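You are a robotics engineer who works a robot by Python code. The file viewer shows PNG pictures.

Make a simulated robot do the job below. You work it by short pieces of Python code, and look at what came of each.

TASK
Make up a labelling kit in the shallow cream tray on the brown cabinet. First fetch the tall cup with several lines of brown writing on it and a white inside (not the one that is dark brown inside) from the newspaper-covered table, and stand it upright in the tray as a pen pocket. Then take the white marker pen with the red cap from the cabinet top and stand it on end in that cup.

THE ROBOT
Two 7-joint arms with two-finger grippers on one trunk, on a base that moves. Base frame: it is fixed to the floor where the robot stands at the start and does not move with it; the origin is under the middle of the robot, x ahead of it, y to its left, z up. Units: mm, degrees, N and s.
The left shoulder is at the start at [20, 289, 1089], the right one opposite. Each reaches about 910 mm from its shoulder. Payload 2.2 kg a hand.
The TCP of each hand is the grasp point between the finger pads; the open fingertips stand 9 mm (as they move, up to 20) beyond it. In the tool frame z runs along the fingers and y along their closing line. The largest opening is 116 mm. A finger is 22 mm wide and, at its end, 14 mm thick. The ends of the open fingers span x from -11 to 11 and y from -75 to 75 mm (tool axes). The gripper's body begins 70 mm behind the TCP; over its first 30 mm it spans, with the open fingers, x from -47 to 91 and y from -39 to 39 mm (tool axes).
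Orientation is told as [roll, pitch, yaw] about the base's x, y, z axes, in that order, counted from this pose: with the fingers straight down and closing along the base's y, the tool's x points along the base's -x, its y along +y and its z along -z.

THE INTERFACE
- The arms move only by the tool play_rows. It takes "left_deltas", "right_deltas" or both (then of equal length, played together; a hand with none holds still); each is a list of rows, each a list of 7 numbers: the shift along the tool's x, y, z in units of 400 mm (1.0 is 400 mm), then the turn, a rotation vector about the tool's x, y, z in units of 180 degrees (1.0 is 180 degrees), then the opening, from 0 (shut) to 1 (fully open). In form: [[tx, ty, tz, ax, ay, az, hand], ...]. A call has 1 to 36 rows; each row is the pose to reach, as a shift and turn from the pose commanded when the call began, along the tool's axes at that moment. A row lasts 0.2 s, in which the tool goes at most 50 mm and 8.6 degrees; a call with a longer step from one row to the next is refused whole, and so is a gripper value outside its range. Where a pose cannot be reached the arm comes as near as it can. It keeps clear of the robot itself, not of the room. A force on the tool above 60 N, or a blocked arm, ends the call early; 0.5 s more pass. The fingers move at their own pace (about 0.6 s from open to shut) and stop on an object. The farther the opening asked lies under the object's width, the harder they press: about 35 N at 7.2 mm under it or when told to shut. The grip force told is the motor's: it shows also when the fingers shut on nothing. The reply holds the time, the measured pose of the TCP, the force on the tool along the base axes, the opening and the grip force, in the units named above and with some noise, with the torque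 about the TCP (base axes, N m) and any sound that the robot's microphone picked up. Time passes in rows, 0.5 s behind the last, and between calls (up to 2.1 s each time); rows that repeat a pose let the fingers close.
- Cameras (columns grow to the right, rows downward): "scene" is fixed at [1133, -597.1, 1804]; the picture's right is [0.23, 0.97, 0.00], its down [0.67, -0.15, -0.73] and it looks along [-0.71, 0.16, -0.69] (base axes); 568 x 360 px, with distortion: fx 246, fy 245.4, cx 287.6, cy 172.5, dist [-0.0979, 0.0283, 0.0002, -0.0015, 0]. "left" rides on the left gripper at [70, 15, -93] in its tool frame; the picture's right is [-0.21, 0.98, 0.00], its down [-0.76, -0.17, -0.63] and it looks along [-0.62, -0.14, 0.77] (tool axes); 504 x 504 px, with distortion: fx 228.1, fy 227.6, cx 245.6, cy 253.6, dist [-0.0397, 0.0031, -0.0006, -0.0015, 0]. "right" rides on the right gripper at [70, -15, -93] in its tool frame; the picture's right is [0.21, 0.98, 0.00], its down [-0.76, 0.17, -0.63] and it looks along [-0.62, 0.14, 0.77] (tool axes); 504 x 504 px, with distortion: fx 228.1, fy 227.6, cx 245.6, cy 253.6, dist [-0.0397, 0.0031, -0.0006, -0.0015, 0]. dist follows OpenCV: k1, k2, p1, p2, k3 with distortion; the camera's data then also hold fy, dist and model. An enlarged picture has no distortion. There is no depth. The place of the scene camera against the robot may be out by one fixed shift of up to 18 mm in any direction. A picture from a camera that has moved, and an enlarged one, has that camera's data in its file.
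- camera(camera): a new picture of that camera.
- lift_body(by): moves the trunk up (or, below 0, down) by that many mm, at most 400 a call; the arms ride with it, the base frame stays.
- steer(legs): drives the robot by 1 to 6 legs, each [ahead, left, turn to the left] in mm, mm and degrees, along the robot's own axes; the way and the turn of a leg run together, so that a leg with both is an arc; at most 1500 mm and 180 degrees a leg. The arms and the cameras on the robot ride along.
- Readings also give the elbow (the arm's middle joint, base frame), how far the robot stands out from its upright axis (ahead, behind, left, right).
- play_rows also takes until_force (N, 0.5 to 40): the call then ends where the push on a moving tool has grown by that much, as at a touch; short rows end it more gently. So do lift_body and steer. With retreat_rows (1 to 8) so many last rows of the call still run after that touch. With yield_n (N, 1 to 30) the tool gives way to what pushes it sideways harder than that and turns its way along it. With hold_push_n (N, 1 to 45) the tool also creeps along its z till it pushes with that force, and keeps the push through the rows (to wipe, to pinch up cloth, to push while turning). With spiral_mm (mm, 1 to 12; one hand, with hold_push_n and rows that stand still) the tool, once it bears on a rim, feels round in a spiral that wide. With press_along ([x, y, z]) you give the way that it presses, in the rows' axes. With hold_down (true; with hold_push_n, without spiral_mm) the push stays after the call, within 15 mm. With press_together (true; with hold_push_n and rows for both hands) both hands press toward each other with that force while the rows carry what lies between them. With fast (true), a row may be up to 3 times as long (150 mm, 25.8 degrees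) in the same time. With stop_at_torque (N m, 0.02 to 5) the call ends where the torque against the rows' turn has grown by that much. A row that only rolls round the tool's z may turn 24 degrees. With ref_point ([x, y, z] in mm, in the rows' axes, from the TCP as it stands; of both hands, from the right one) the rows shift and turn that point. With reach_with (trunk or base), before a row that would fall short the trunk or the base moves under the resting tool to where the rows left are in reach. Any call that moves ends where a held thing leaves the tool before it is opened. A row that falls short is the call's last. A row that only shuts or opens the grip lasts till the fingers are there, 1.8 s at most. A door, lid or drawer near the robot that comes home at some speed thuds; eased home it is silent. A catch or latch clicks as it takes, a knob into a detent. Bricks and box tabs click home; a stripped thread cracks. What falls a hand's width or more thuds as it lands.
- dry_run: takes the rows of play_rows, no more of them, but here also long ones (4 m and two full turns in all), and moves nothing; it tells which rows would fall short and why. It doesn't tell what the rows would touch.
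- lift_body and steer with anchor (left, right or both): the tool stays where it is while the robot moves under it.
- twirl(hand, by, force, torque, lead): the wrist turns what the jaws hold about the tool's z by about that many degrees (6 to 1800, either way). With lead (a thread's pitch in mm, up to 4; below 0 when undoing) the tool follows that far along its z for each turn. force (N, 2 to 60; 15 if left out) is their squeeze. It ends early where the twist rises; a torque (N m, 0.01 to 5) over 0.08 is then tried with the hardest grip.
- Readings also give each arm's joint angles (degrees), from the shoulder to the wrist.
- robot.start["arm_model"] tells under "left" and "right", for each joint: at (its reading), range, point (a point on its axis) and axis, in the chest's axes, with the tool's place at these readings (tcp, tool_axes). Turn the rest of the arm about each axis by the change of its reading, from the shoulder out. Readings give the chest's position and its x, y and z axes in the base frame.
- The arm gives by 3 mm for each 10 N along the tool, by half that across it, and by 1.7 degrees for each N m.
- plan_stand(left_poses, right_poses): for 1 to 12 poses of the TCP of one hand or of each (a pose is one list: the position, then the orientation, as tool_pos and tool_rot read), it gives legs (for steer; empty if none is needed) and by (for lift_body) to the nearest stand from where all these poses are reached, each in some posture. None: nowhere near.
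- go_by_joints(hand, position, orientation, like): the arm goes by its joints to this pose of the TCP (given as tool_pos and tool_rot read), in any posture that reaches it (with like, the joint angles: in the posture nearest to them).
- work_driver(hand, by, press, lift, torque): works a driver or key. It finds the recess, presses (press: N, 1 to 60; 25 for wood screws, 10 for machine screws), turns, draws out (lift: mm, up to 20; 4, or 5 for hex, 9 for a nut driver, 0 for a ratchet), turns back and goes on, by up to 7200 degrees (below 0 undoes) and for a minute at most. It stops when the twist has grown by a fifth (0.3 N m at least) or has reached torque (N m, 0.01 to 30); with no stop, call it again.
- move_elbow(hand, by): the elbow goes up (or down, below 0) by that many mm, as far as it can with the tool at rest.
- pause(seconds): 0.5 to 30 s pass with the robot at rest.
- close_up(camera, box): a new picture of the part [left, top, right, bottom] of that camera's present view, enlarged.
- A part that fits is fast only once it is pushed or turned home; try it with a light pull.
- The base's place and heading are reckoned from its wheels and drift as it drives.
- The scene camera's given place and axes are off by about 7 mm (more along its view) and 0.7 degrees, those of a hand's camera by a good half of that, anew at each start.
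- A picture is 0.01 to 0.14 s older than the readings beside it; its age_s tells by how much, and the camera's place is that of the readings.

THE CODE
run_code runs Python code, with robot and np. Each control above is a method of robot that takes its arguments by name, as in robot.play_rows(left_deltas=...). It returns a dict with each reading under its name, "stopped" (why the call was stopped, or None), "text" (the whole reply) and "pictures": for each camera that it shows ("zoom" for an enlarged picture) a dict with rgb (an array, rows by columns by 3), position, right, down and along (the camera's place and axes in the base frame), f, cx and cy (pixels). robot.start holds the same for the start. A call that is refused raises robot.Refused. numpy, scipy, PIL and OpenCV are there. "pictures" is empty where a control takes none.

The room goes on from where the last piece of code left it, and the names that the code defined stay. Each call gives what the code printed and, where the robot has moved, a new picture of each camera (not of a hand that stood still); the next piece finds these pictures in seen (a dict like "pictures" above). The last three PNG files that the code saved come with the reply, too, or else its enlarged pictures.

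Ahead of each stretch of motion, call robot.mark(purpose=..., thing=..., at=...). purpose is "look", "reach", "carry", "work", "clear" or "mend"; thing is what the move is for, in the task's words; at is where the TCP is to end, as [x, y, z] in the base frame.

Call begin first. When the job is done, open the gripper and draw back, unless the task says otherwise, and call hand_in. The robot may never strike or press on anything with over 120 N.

Request:
begin()

```text
The code runs in /workdir/runs/start0.
clock: 0.0
left_tool_pos: [472.3, 31.2, 673.7]
left_tool_rot: [0.1, 0.0, 0.1]
left_ft_force: [-0.2, 0.1, -0.8]
left_ft_torque: [-0.02, 0.01, 0.0]
left_grip_width: 114.4
left_grip_force: 0.0
left_joint angles: [107.5, -14.9, 24.8, 85.7, -43.3, -28.9, 61.1]
left_elbow: [361.4, 181.5, 1167.1]
right_tool_pos: [371.7, -291.7, 709.3]
right_tool_rot: [0.1, 0.1, 0.1]
right_ft_force: [0.0, -0.2, -0.9]
right_ft_torque: [0.0, 0.02, -0.03]
right_grip_width: 114.5
right_grip_force: 0.0
right_joint angles: [121.9, 0.0, -0.3, 123.2, -9.3, 1.5, 9.1]
right_elbow: [347.1, -287.7, 1254.1]
trunk travel left (down, up): [-232.0, 258.0]
robot x, y, heading: [-1.8, 2.7, -0.0]
stands out: [528.0, 304.0, 357.0, 367.0]
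chest position: [5.6, -2.6, 1089.2]
chest axes: [[1.0, 0.0, -0.0044], [0.0, 1.0, 0.0014], [0.0044, -0.0014, 1.0]]
at 0 s; pictures: scene, right, left
```

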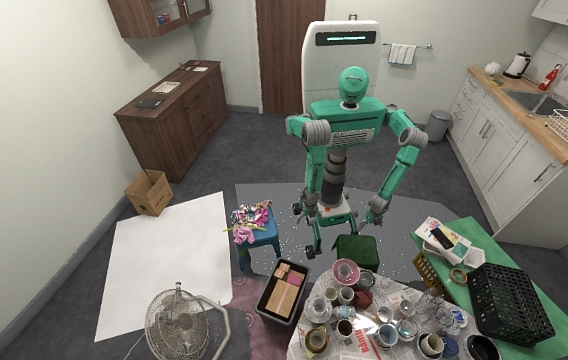

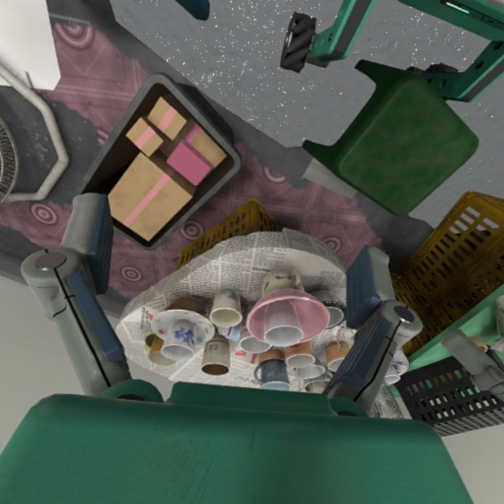

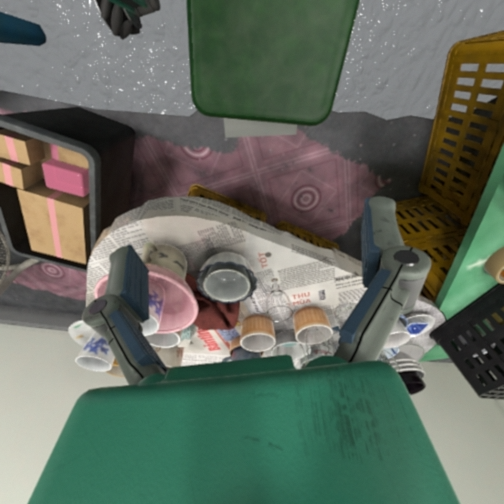

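```python
print({k:v for k,v in robot.start.items() if k not in('pictures','text')})
r1=robot.close_up(camera='scene',box=[290,250,400,360])
r2=robot.close_up(camera='scene',box=[380,250,500,360])
r3=robot.close_up(camera='scene',box=[110,45,230,135])
for r in (r1,r2,r3):
    print({k:(v if k!='rgb' else v.shape) for k,v in r['pictures']['zoom'].items()})
```

```text
{'stopped': None, 'clock': 0.0, 'left_tool_pos': [472.3, 31.2, 673.7], 'left_tool_rot': [0.1, 0.0, 0.1], 'left_ft_force': [-0.2, 0.1, -0.8], 'left_ft_torque': [-0.02, 0.01, 0.0], 'left_grip_width': 114.4, 'left_grip_force': 0.0, 'left_joint angles': [107.5, -14.9, 24.8, 85.7, -43.3, -28.9, 61.1], 'left_elbow': [361.4, 181.5, 1167.1], 'right_tool_pos': [371.7, -291.7, 709.3], 'right_tool_rot': [0.1, 0.1, 0.1], 'right_ft_force': [0.0, -0.2, -0.9], 'right_ft_torque': [0.0, 0.02, -0.03], 'right_grip_width': 114.5, 'right_grip_force': 0.0, 'right_joint angles': [121.9, 0.0, -0.3, 123.2, -9.3, 1.5, 9.1], 'right_elbow': [347.1, -287.7, 1254.1], 'trunk travel left (down, up)': [-232.0, 258.0], 'robot x, y, heading': [-1.8, 2.7, -0.0], 'stands out': [528.0, 304.0, 357.0, 367.0], 'chest position': [5.6, -2.6, 1089.2], 'chest axes': [[1.0, 0.0, -0.0044], [0.0, 1.0, 0.0014], [0.0044, -0.0014, 1.0]], 'arm_model': {'left': {'at': [107.46, -14.94, 24.83, 85.74, -43.28, -28.87, 61.14], 'range': [[-66.0, 170.0], [-23.0, 147.0], [-147.0, 147.0], [2.0, 144.0], [-164.0, 164.0], [-115.0, 115.0], [-172.0, 172.0]], 'point': [[15.2, 217.2, -0.8], [15.2, 290.2, -0.9], [115.7, 262.0, 31.2], [355.6, 183.7, 78.2], [409.8, 131.0, -4.4], [464.8, 33.8, -203.7], [465.3, 33.7, -258.7]], 'axis': [[0.0, -1.0, 0.0014], [-0.3043, 0.0014, 0.9526], [-0.9204, 0.2574, -0.2944], [0.3507, 0.8764, -0.3302], [-0.2409, 0.4251, 0.8725], [-0.8757, -0.4828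, -0.0065], [-0.0089, 0.0027, 1.0]], 'slides': [False, False, False, False, False, False, False], 'tcp': [466.7, 33.3, -411.3], 'tool_axes': [[-1.0, -0.0002, -0.0089], [-0.0001, 1.0, -0.0027], [0.0089, -0.0027, -1.0]]}, 'right': {'at': [121.88, 0.03, -0.31, 123.17, -9.27, 1.49, 9.08], 'range': [[-66.0, 170.0], [-23.0, 147.0], [-147.0, 147.0], [2.0, 144.0], [-164.0, 164.0], [-115.0, 115.0], [-172.0, 172.0]], 'point': [[15.2, -214.1, -0.2], [15.2, -287.0, -0.1], [107.6, -287.0, 58.0], [340.0, -287.1, 167.1], [369.3, -287.8, 59.0], [365.2, -289.1, -169.4], [365.6, -289.2, -224.4]], 'axis': [[0.0, -1.0, 0.0014], [0.5319, -0.0012, -0.8468], [0.8468, 0.0003, 0.5319], [0.0033, 1.0, -0.0058], [-0.0181, -0.0058, -0.9998], [0.1578, -0.9875, 0.0028], [0.0076, -0.0017, -1.0]], 'slides': [False, False, False, False, False, False, False], 'tcp': [366.8, -289.5, -377.0], 'tool_axes': [[-1.0, 0.0, -0.0076], [0.0, 1.0, -0.0017], [0.0076, -0.0017, -1.0]]}}}
{'position': array([1133. , -597.1, 1804. ]), 'right': array([0.2262, 0.9741, 0.    ]), 'down': array([ 0.6673, -0.155 , -0.7285]), 'along': array([-0.7096,  0.1648, -0.685 ]), 'f': 715.3, 'cx': 104.6, 'cy': -228.3, 'age_s': 0.083, 'rgb': (357, 568, 3)}
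{'position': array([1133. , -597.1, 1804. ]), 'right': array([0.2262, 0.9741, 0.    ]), 'down': array([ 0.6673, -0.155 , -0.7285]), 'along': array([-0.7096,  0.1648, -0.685 ]), 'f': 696.9, 'cx': -180.7, 'cy': -225.5, 'age_s': 0.083, 'rgb': (357, 568, 3)}
{'position': array([1133. , -597.1, 1804. ]), 'right': array([0.2262, 0.9741, 0.    ]), 'down': array([ 0.6673, -0.155 , -0.7285]), 'along': array([-0.7096,  0.1648, -0.685 ]), 'f': 891.6, 'cx': 731.9, 'cy': 494.5, 'age_s': 0.083, 'rgb': (357, 568, 3)}
at 0 s; pictures: 002_zoom.png, 003_zoom.png, 004_zoom.png
```

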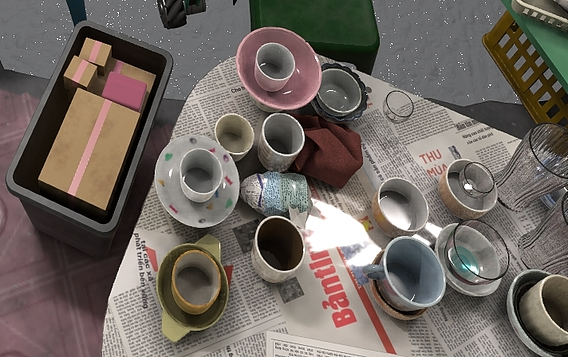

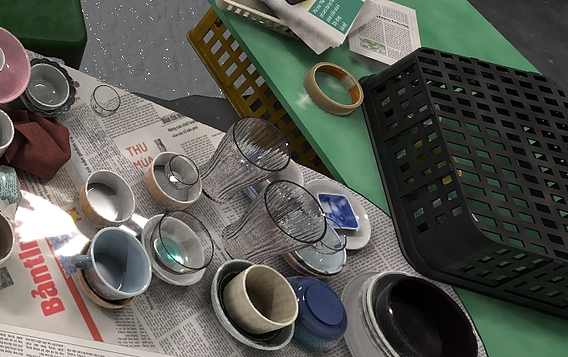

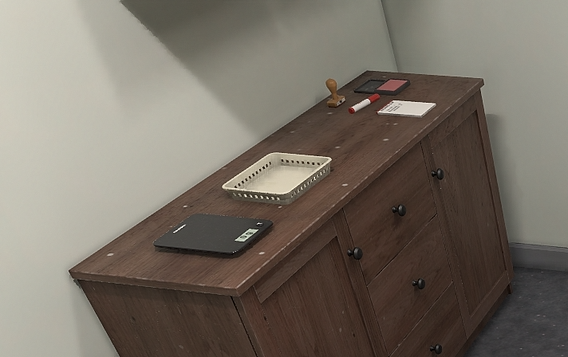

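```python
from PIL import Image
import cv2
def zoom(cam,box,name=None,scale=2):
    r=robot.close_up(camera=cam,box=box)
    p=r['pictures']['zoom']
    if name:
        im=Image.fromarray(p['rgb']); im=im.resize((im.width*scale,im.height*scale),Image.LANCZOS); im.save(name)
    return p
zs=zoom('scene',[318,275,375,345],'a.png')
zr=zoom('right',[190,270,310,390],'b.png')
zl=zoom('left',[110,270,220,380],'c.png')
for p in (zs,zr,zl): print({k:(v if k!='rgb' else v.shape) for k,v in p.items()})
print({c:{k:(v if k!='rgb' else v.shape) for k,v in p.items()} for c,p in robot.start['pictures'].items()})
```

```text
{'position': array([1133. , -597.1, 1804. ]), 'right': array([0.2262, 0.9741, 0.    ]), 'down': array([ 0.6673, -0.155 , -0.7285]), 'along': array([-0.7096,  0.1648, -0.685 ]), 'f': 1121.6, 'cx': 1.6, 'cy': -477.2, 'age_s': 0.083, 'rgb': (357, 568, 3)}
{'position': array([ 304.9, -306.1,  803.1]), 'right': array([-0.2153,  0.9765,  0.0023]), 'down': array([0.758 , 0.1656, 0.6308]), 'along': array([ 0.6156,  0.1376, -0.776 ]), 'f': 934.9, 'cx': 232.5, 'cy': -67.5, 'age_s': 0.029, 'rgb': (504, 504, 3)}
{'position': array([402.6,  46.8, 767.4]), 'right': array([2.149e-01, 9.766e-01, 8.000e-04]), 'down': array([ 0.7571, -0.1671,  0.6315]), 'along': array([ 0.6169, -0.135 , -0.7754]), 'f': 1012.0, 'cx': 616.7, 'cy': -73.1, 'age_s': 0.038, 'rgb': (504, 504, 3)}
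{'scene': {'position': array([1133. , -597.1, 1804. ]), 'right': array([0.2262, 0.9741, 0.    ]), 'down': array([ 0.6673, -0.155 , -0.7285]), 'along': array([-0.7096,  0.1648, -0.685 ]), 'f': 246.0, 'cx': 287.6, 'cy': 172.5, 'fy': 245.4, 'dist': array([-0.0979,  0.0283,  0.0002, -0.0015,  0.    ]), 'model': 'radial', 'age_s': 0.083, 'rgb': (360, 568, 3)}, 'right': {'position': array([ 304.9, -306.1,  803.1]), 'right': array([-0.2153,  0.9765,  0.0023]), 'down': array([0.758 , 0.1656, 0.6308]), 'along': array([ 0.6156,  0.1376, -0.776 ]), 'f': 228.1, 'cx': 245.6, 'cy': 253.6, 'fy': 227.6, 'dist': array([-0.0397,  0.0031, -0.0006, -0.0015,  0.    ]), 'model': 'radial', 'age_s': 0.029, 'rgb': (504, 504, 3)}, 'left': {'position': array([402.6,  46.8, 767.4]), 'right': array([2.149e-01, 9.766e-01, 8.000e-04]), 'down': array([ 0.7571, -0.1671,  0.6315]), 'along': array([ 0.6169, -0.135 , -0.7754]), 'f': 228.1, 'cx': 245.6, 'cy': 253.6, 'fy': 227.6, 'dist': array([-0.0397,  0.0031, -0.0006, -0.0015,  0.    ]), 'model': 'radial', 'age_s': 0.038, 'rgb': (504, 504, 3)}}
at 0 s; pictures: a.png, b.png, c.png
```

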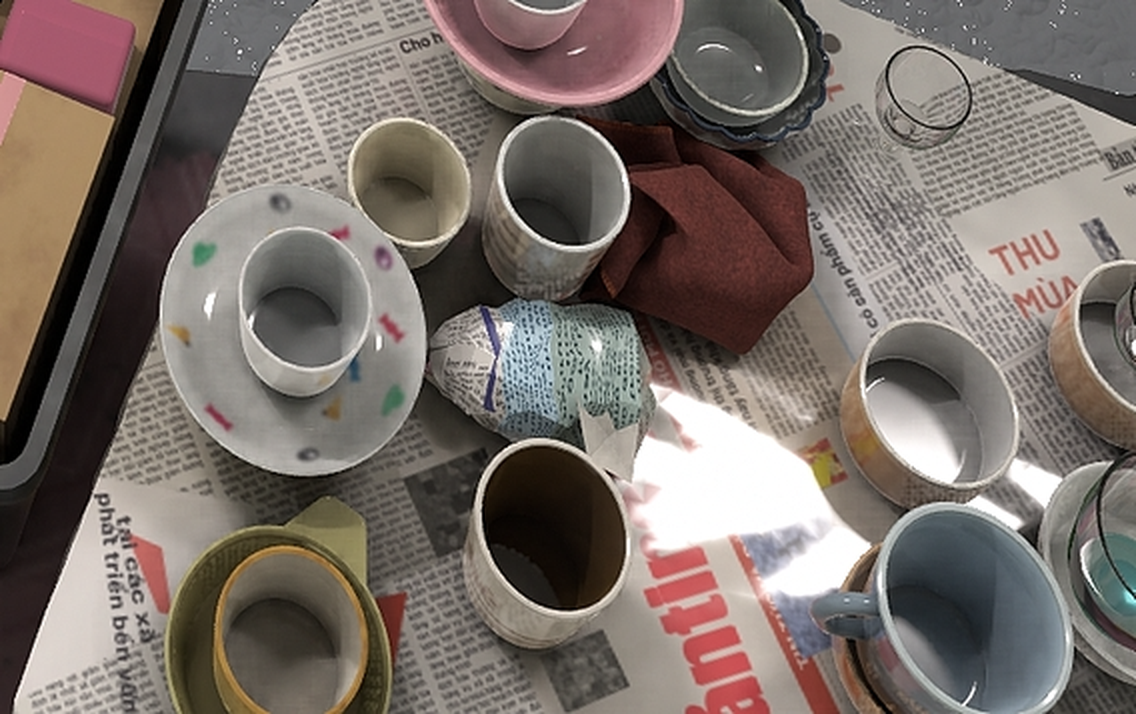

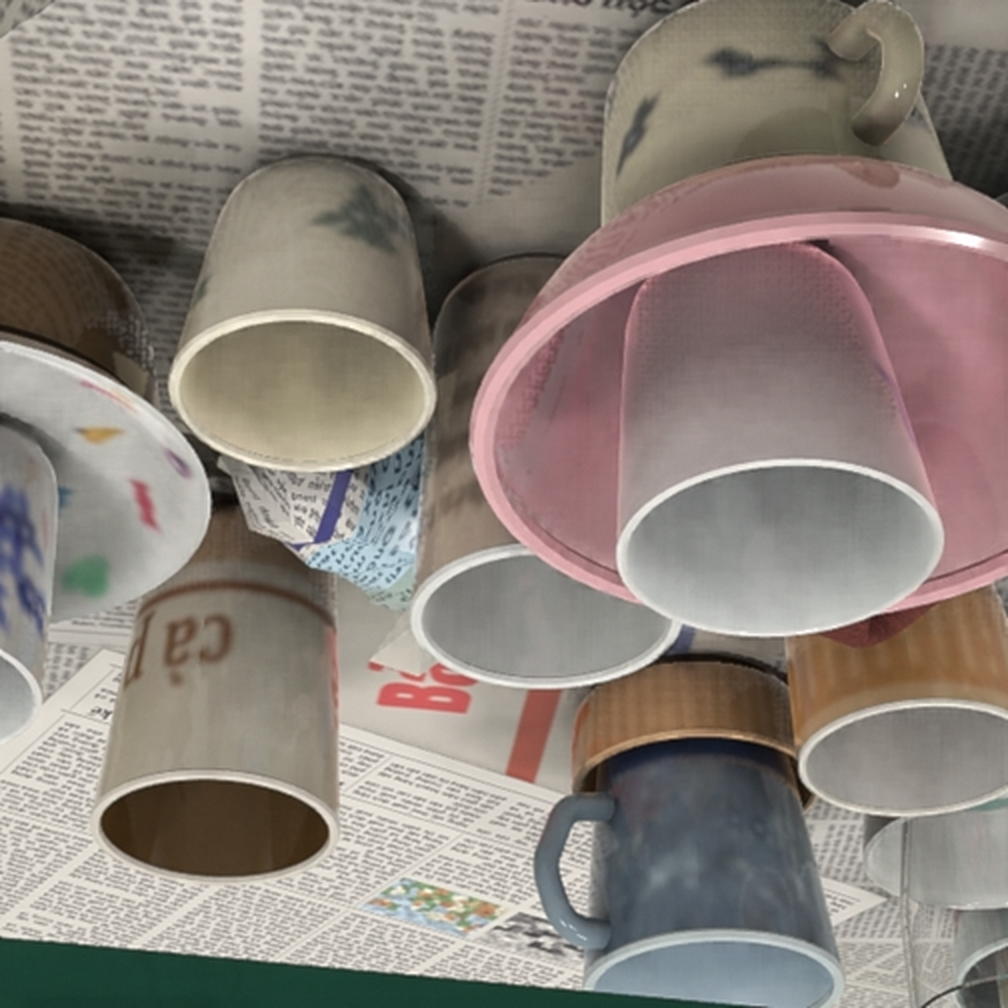

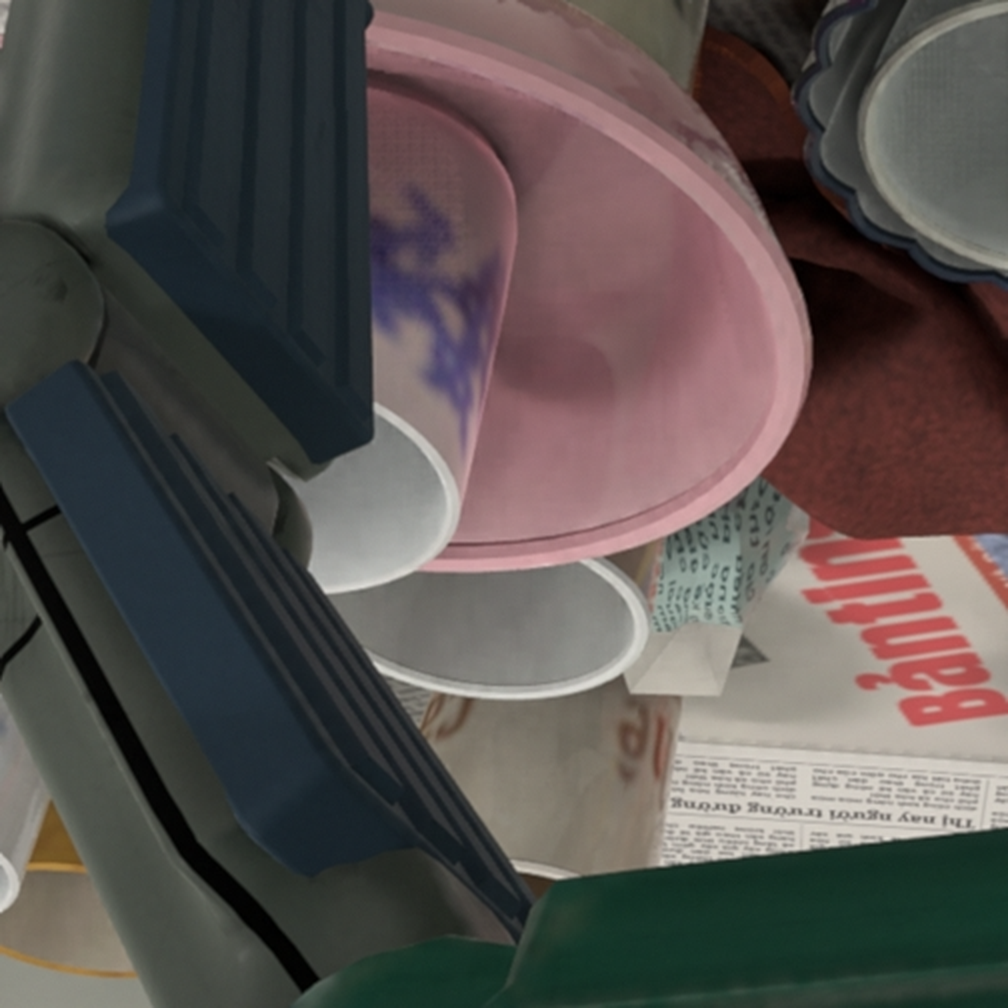

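```python
def ray(p,u,v):
    if 'dist' in p:
        K=np.array([[p['f'],0,p['cx']],[0,p['fy'],p['cy']],[0,0,1]])
        x,y=cv2.undistortPointsIter(np.array([[[u,v]]],float),K,np.array(p['dist']),None,None,(3,50,1e-9))[0,0] if hasattr(cv2,'undistortPointsIter') else cv2.undistortPoints(np.array([[[u,v]]],float),K,np.array(p['dist']))[0,0]
    else:
        x=(u-p['cx'])/p['f']; y=(v-p['cy'])/p['f']
    d=p['along']+x*p['right']+y*p['down']
    return np.array(p['position'],float),d/np.linalg.norm(d)
def tri(*rs):
    A=np.zeros((3,3));b=np.zeros(3)
    for o,d in rs:
        M=np.eye(3)-np.outer(d,d);A+=M;b+=M@o
    X=np.linalg.solve(A,b)
    return X.round(1),[round(float(np.linalg.norm(np.cross(X-o,d))),1) for o,d in rs]
def onz(r,z):
    o,d=r; return (o+d*(z-o[2])/d[2]).round(1)
def proj(p,X):
    X=np.atleast_2d(X)-p['position']
    z=X@p['along']; x=X@p['right']/z; y=X@p['down']/z
    if 'dist' in p:
        k1,k2,p1,p2,k3=p['dist']; r2=x*x+y*y; s=1+k1*r2+k2*r2**2+k3*r2**3
        x,y=x*s+2*p1*x*y+p2*(r2+2*x*x), y*s+p1*(r2+2*y*y)+2*p2*x*y
        return np.c_[p['cx']+p['f']*x,p['cy']+p['fy']*y]
    return np.c_[p['cx']+p['f']*x,p['cy']+p['f']*y]
print('target',tri(ray(zs,563/2,183/2),ray(zr,546/2,617/2),ray(zl,490/2,612/2)))
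print('target hand only',tri(ray(zr,546/2,617/2),ray(zl,490/2,612/2)))
print('brown',tri(ray(zs,553/2,526/2),ray(zr,216/2,826/2)))
print('cream',tri(ray(zs,409/2,183/2),ray(zr,302/2,391/2)))
z1=zoom('scene',[333,283,359,307],'a.png')
z2=zoom('scene',[410,320,470,360],'b.png')
z3=zoom('right',[130,260,400,400],'c.png')
```

```text
target (array([ 754.7, -192.1,  539.5]), [9.6, 9.6, 2.9])
target hand only (array([ 747.3, -185.6,  545.4]), [3.6, 3.6])
brown (array([ 901. , -261.3,  540.1]), [8.9, 8.9])
cream (array([ 725.5, -265. ,  503.8]), [8.3, 8.3])
at 0 s; pictures: a.png, b.png, c.png
```

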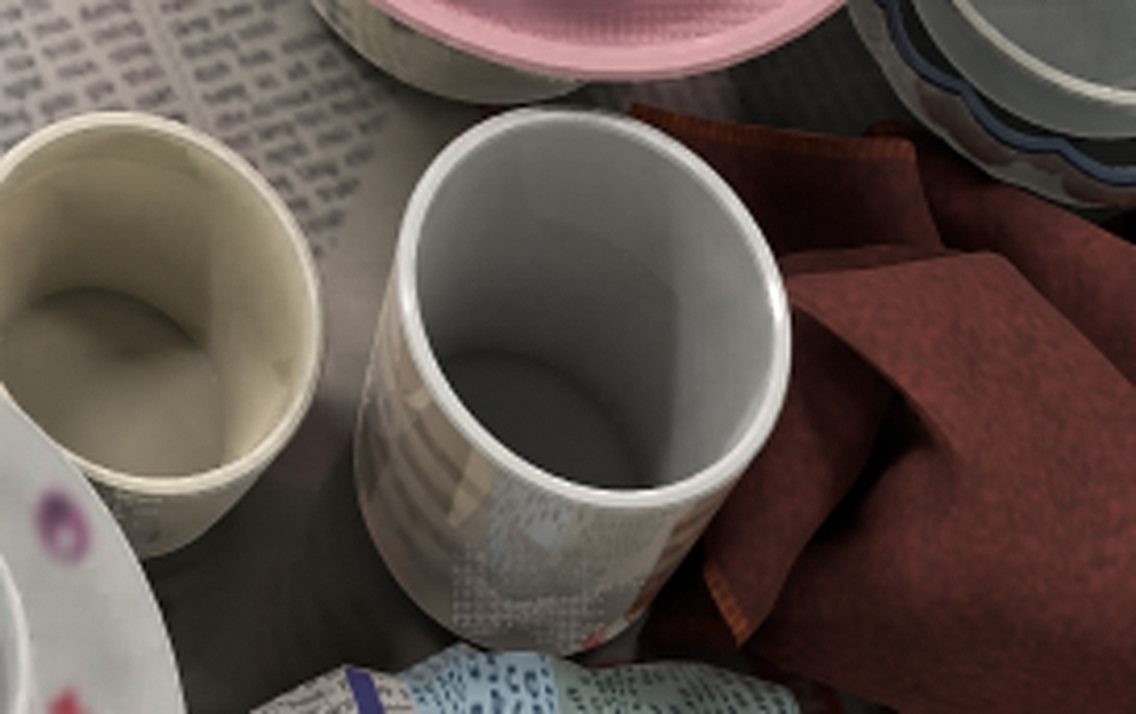

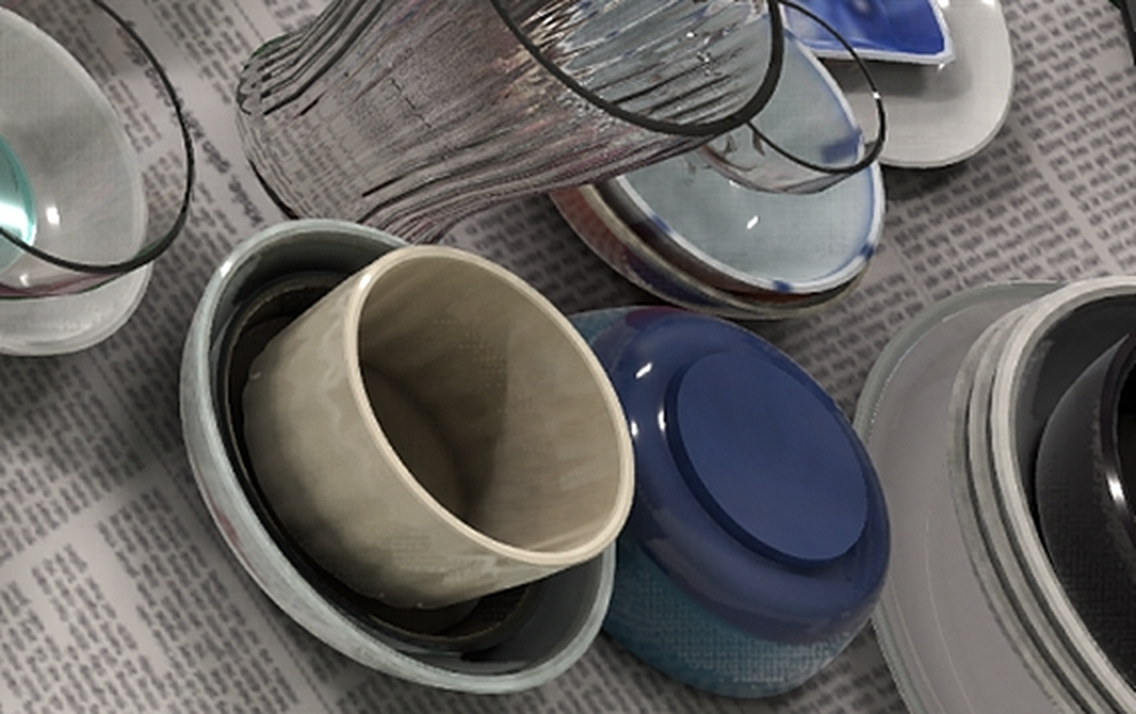

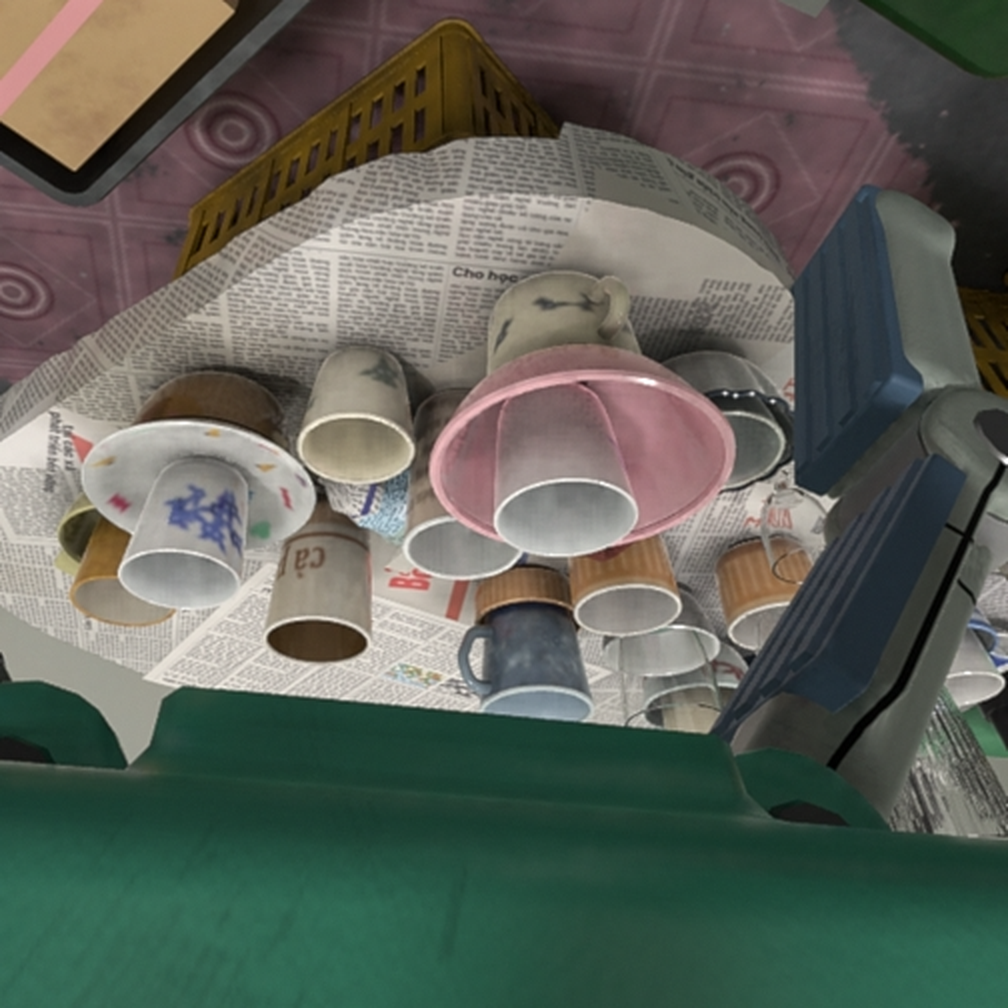

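```python
from scipy.optimize import least_squares
def fitcircle(obs,x0,fixz=None):
    # obs: list of (p,[(u,v)..]) at 2x scale
    th=np.linspace(0,2*np.pi,1440)
    def res(q):
        z=q[2] if fixz is None else fixz
        C=np.c_[q[0]+q[3]*np.cos(th),q[1]+q[3]*np.sin(th),np.full_like(th,z)]
        out=[]
        for p,pts in obs:
            for u,v in pts:
                o,d=ray(p,u/2,v/2)
                P=o+d*(z-o[2])/d[2]
                rad=P[:2]-q[:2]; n=rad/np.linalg.norm(rad)
                e=np.linalg.norm(rad)-q[3]
                t=np.array([-n[1],n[0],0]); m=np.cross(d,t); m/=np.linalg.norm(m)
                out.append(e*abs(m[:2]@n))
        return out
    s=least_squares(res,x0)
    return s.x.round(1),np.round(s.fun,1)
t_r=[(411,617),(540,688),(470,556),(680,632),(440,662),(620,675),(510,546)]
t_l=[(650,625),(510,698),(380,668),(605,561),(600,680),(440,690)]
t_s=[(560,106),(397,262),(792,330),(630,507),(450,143),(720,177),(450,420),(740,452)]
print('target',fitcircle([(zr,t_r),(zl,t_l)],[750,-188,543,37]))
print('target scene',fitcircle([(z1,t_s)],[750,-188,543,37],fixz=543))
p_r=[(471,430),(560,295),(700,232),(860,211),(1000,228),(520,535),(600,592),(940,600)]
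p_l=[(380,15),(600,70),(740,190),(812,360),(760,475),(640,545),(480,571)]
print('pink',fitcircle([(zr,p_r),(zl,p_l)],[650,-188,560,75]))
w_r=[(616,550),(780,460),(943,540),(780,637),(660,610),(680,482),(890,480),(900,605)]
w_l=[(378,402),(440,450),(461,510),(420,570),(340,593)]
print('white in pink',fitcircle([(zr,w_r),(zl,w_l)],[650,-188,600,30]))
print('white in pink scene', tri(ray(r1['pictures']['zoom'],274,61),ray(zr,780/2,548/2)))
print('blue-pattern cup', tri(ray(zs,305/2,297/2),ray(z3,180/2,577/2)))
print('plate', tri(ray(zs,293/2,330/2),ray(z3,199/2,484/2)))
print('Cho hoc',tri(ray(zs,402/2,47/2),ray(z3,455/2,272/2)))
print('B',tri(ray(r1['pictures']['zoom'],334,327),ray(zr,379/2,708/2),ray(zl,912/2,728/2)))
print(tri(ray(zr,379/2,708/2),ray(zl,912/2,728/2)))
print('cream',fitcircle([(zr,[(169,390),(300,310),(437,390),(305,472),(200,338),(405,340),(205,445),(400,447)])],[725,-260,505,30],fixz=506))
```

```text
target (array([ 746.6, -184.1,  546.2,   34.5]), array([ 3.4,  4.2, -1.4,  1.4,  4.5,  3.3, -2.1, -1.5, -3.6, -2.2,  2.1,
       -5.9, -2.7]))
target scene (array([ 755.6, -203.3,  542.1,   34.6]), array([-0.5,  0. ,  0.9, -0. , -0.1,  0.2,  0.5, -1.1]))
pink (array([ 635.7, -152.1,  561.2,   75.6]), array([ 1.7, -0.6, -1.7, -2.4, -2.6,  2.4,  4.2,  3.2,  1.2,  4.4,  2.2,
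       -0.5, -3.1, -3.8, -3.8]))
white in pink (array([ 640.8, -162.6,  587.3,   33.2]), array([ 2.2, -1.9,  0.2,  3. ,  2.4, -0.7, -2.8,  2.8,  3.1,  2.4, -0. ,
       -4.2, -4.5]))
white in pink scene (array([ 648.1, -171. ,  581.7]), [10.4, 10.4])
blue-pattern cup (array([ 785. , -352.3,  563.9]), [6.8, 6.8])
plate (array([ 782.3, -353.1,  505.3]), [6.0, 6.0])
Cho hoc (array([ 630.2, -224.8,  438.7]), [8.7, 8.7])
B (array([1003.7, -194.6,  439.6]), [12.7, 12.3, 4.7])
(array([ 990.5, -186.7,  448.6]), [5.3, 5.3])
cream (array([ 727. , -256.4,  515.3,   35.7]), array([-0.1,  0.2, -0. ,  0.2, -0.4,  0.4,  0.5, -0.5]))
at 0 s; pictures: none, as the robot has not moved
```

```python
c1=zoom('scene',[100,50,260,200],'a.png')
c2=zoom('scene',[210,170,400,300],'b.png')
c3=zoom('scene',[140,55,220,105],'c.png')
```

```text
at 0 s; pictures: a.png, b.png, c.png
```

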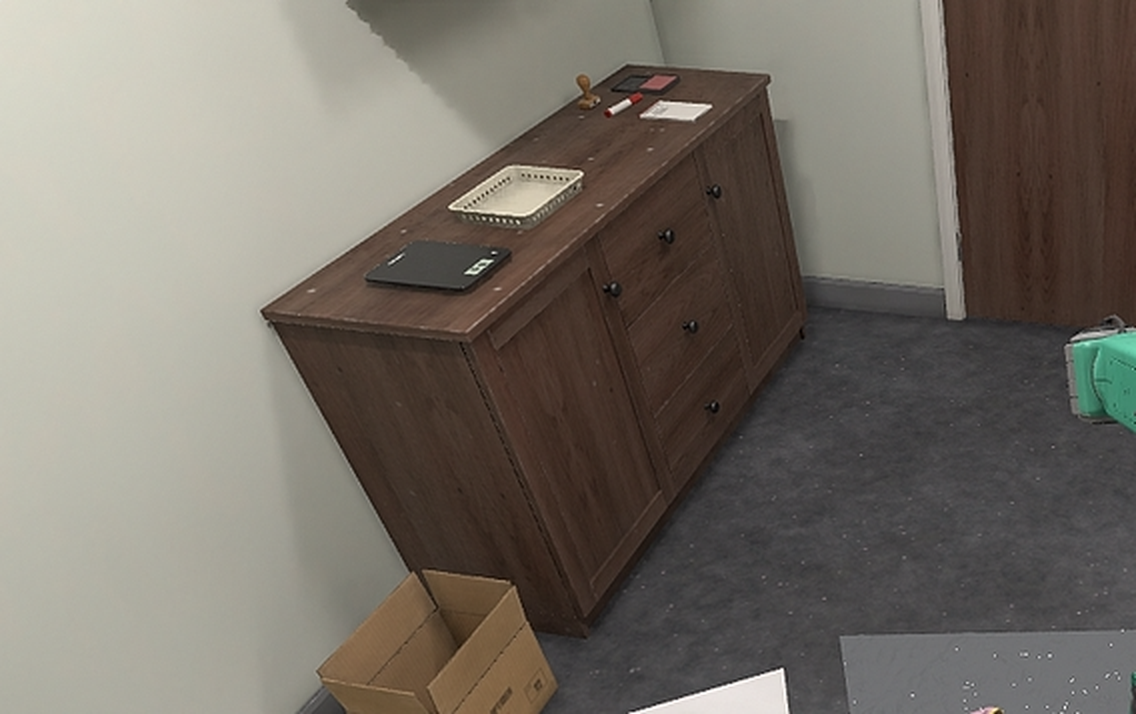

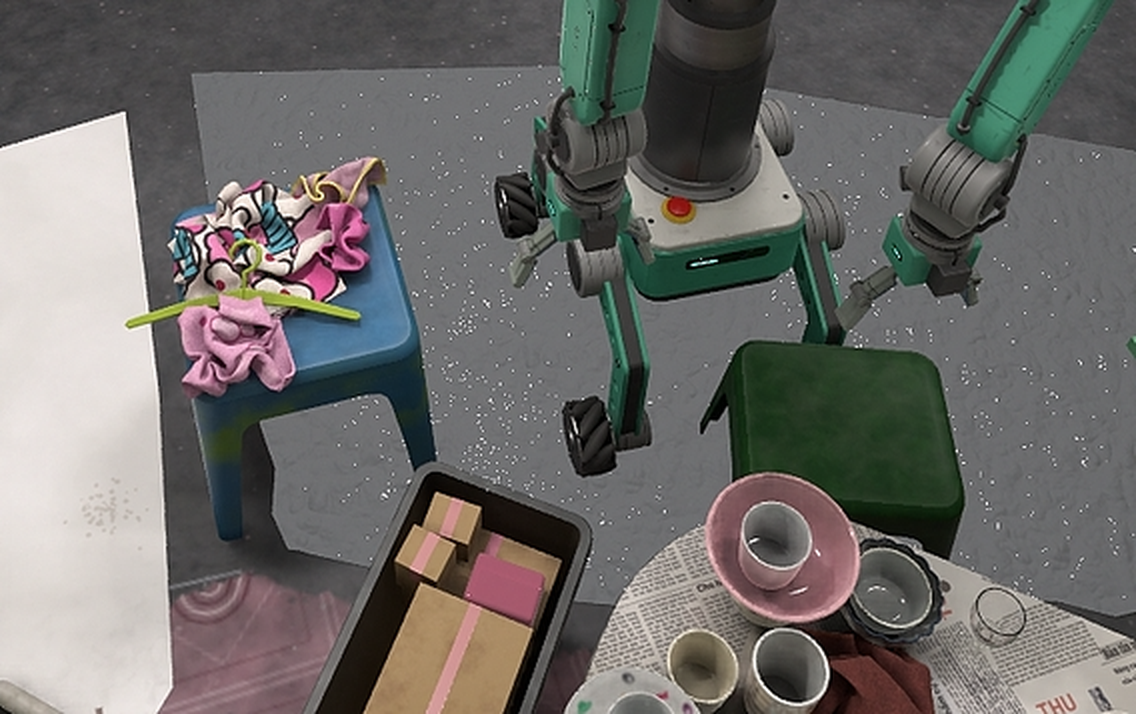

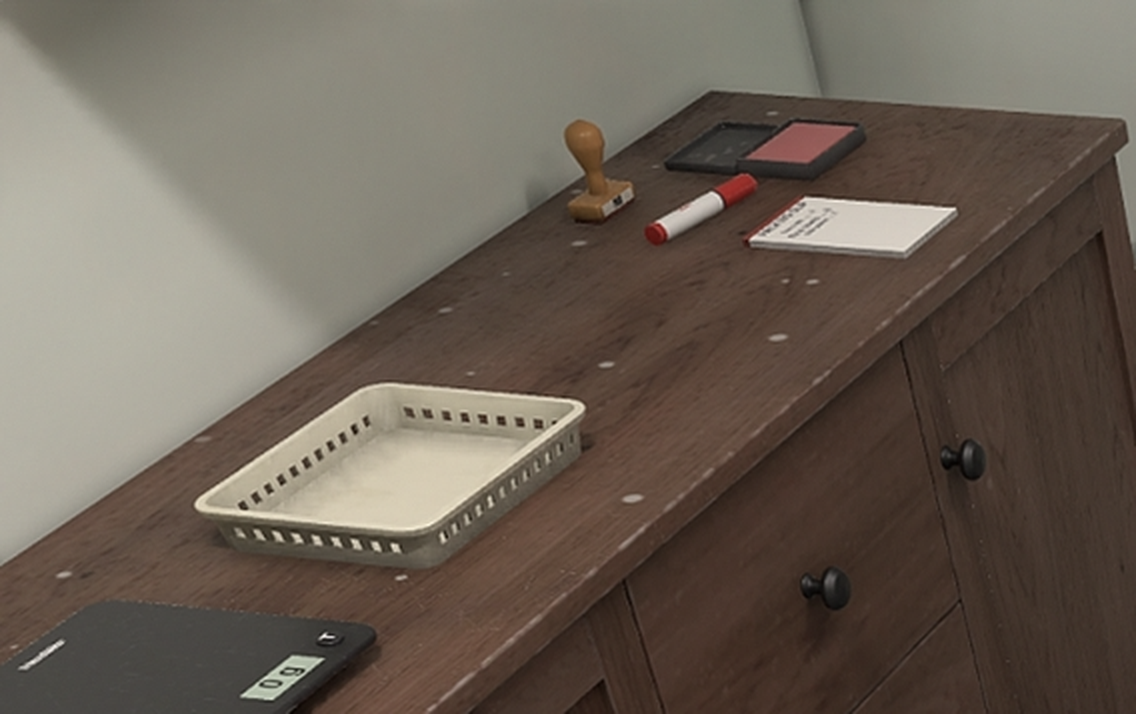

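```python
R2=lambda p,u,v: ray(p,u/2,v/2)
f1=onz(R2(c1,585,638),0); f2=onz(R2(c1,803,338),0); print('feet',f1,f2)
for z in (800,850,900,950):
    print(z,[onz(R2(c1,*q),z) for q in [(468,333),(770,75),(627,65),(261,311)]])
print('wall base',onz(R2(c1,810,305),0),onz(R2(c1,945,318),0))
print('box',onz(R2(c1,557,688),0))
print('blue stool feet',onz(R2(c2,228,540),0),onz(R2(c2,430,480),0))
for z in (300,400): print('stool top',z,[onz(R2(c2,*q),z) for q in [(195,395),(415,350),(380,185),(175,215)]])
print('wheels',onz(R2(c2,590,437),75),onz(R2(c2,520,205),75))
for z in (250,300): print('green stool',z,[onz(R2(c2,*q),z) for q in [(738,343),(930,355),(962,510)]])
print('white sheet',onz(R2(c2,125,113),0))
c4=zoom('scene',[90,0,240,70],'a.png')
c5=zoom('scene',[270,10,450,250],'b.png')
for yaw in (0,10,20):
    print(robot.plan_stand(right_poses=[[748,-186,520,0,0,yaw],[748,-186,700,0,0,yaw]]))
```

```text
feet [ -819.1 -1295.2    -0. ] [-2044.   -744.2     0. ]
800 [array([ -786.6, -1256.1,   800. ]), array([-2014. ,  -697.5,   800. ]), array([-2181.1, -1071.6,   800. ]), array([ -954.6, -1636.5,   800. ])]
850 [array([ -691. , -1223.2,   850. ]), array([-1857.2,  -692.5,   850. ]), array([-2016., -1048.,   850.]), array([ -850.6, -1584.8,   850. ])]
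900 [array([ -595.4, -1190.4,   900. ]), array([-1700.5,  -687.5,   900. ]), array([-1851. , -1024.3,   900. ]), array([ -746.7, -1533. ,   900. ])]
950 [array([ -499.8, -1157.6,   950. ]), array([-1543.8,  -682.5,   950. ]), array([-1685.9, -1000.7,   950. ]), array([ -642.7, -1481.2,   950. ])]
wall base [-2251.3  -711.2     0. ] [-2066.4  -289.1     0. ]
box [ -673.9 -1341.      0. ]
blue stool feet [ 252.9 -744.8    0. ] [ 229.8 -446.1    0. ]
stool top 300 [array([ 197.6, -743.9,  300. ]), array([ 196.7, -453.3,  300. ]), array([ -91. , -448.8,  300. ]), array([-103.5, -750.3,  300. ])]
stool top 400 [array([ 259.8, -734.2,  400. ]), array([ 258.9, -462.8,  400. ]), array([  -9.6, -458.7,  400. ]), array([ -21.3, -740.1,  400. ])]
wheels [ 255.5 -212.8   75. ] [-178.  -203.8   75. ]
green stool 250 [array([255.8, -11.1, 250. ]), array([333.2, 238.6, 250. ]), array([543.8, 171.7, 250. ])]
green stool 300 [array([284. , -29.9, 300. ]), array([358.9, 211.7, 300. ]), array([562.8, 147. , 300. ])]
white sheet [-615.3 -857.3   -0. ]
{'stopped': None, 'text': 'legs: [[75.0, -75.0, 0.0], [0.0, 0.0, 30.0]]\nby: -200.0', 'legs': [[75.0, -75.0, 0.0], [0.0, 0.0, 30.0]], 'by': -200.0, 'pictures': {}}
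{'stopped': None, 'text': 'legs: [[75.0, -75.0, 0.0], [0.0, 0.0, 30.0]]\nby: -200.0', 'legs': [[75.0, -75.0, 0.0], [0.0, 0.0, 30.0]], 'by': -200.0, 'pictures': {}}
{'stopped': None, 'text': 'legs: [[75.0, -75.0, 0.0], [0.0, 0.0, 30.0]]\nby: -200.0', 'legs': [[75.0, -75.0, 0.0], [0.0, 0.0, 30.0]], 'by': -200.0, 'pictures': {}}
at 0 s; pictures: scene, a.png, b.png
```

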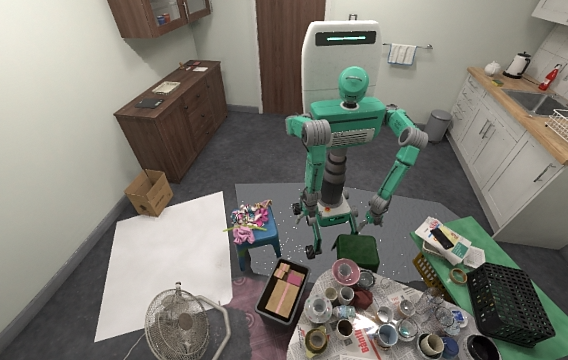

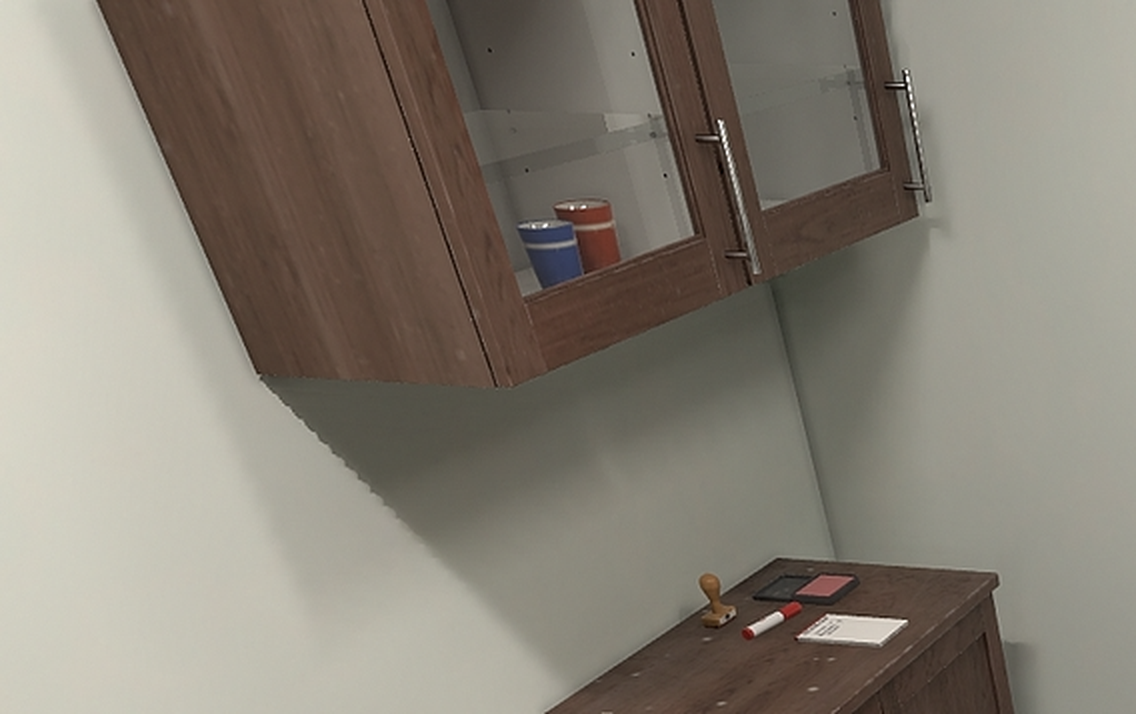

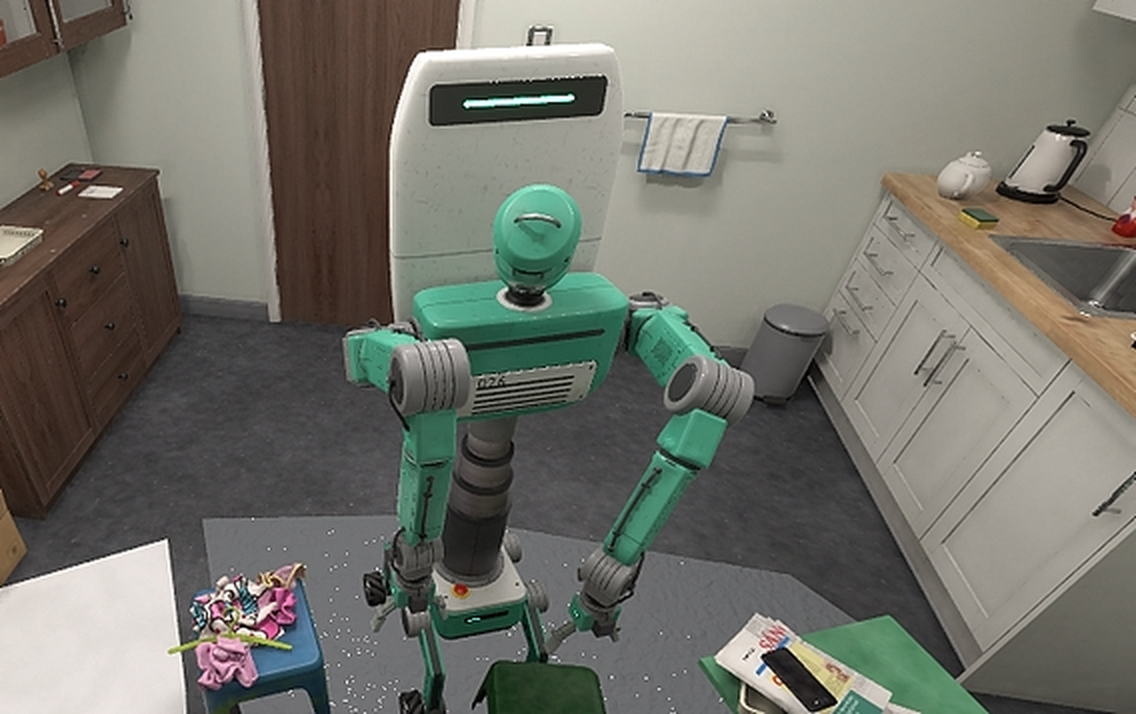

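```python
d1=zoom('right',[260,0,504,244],'a.png')
d2=zoom('left',[80,0,380,200],'b.png')
d3=zoom('scene',[285,185,390,275],'c.png')
```

```text
at 0 s; pictures: a.png, b.png, c.png
```

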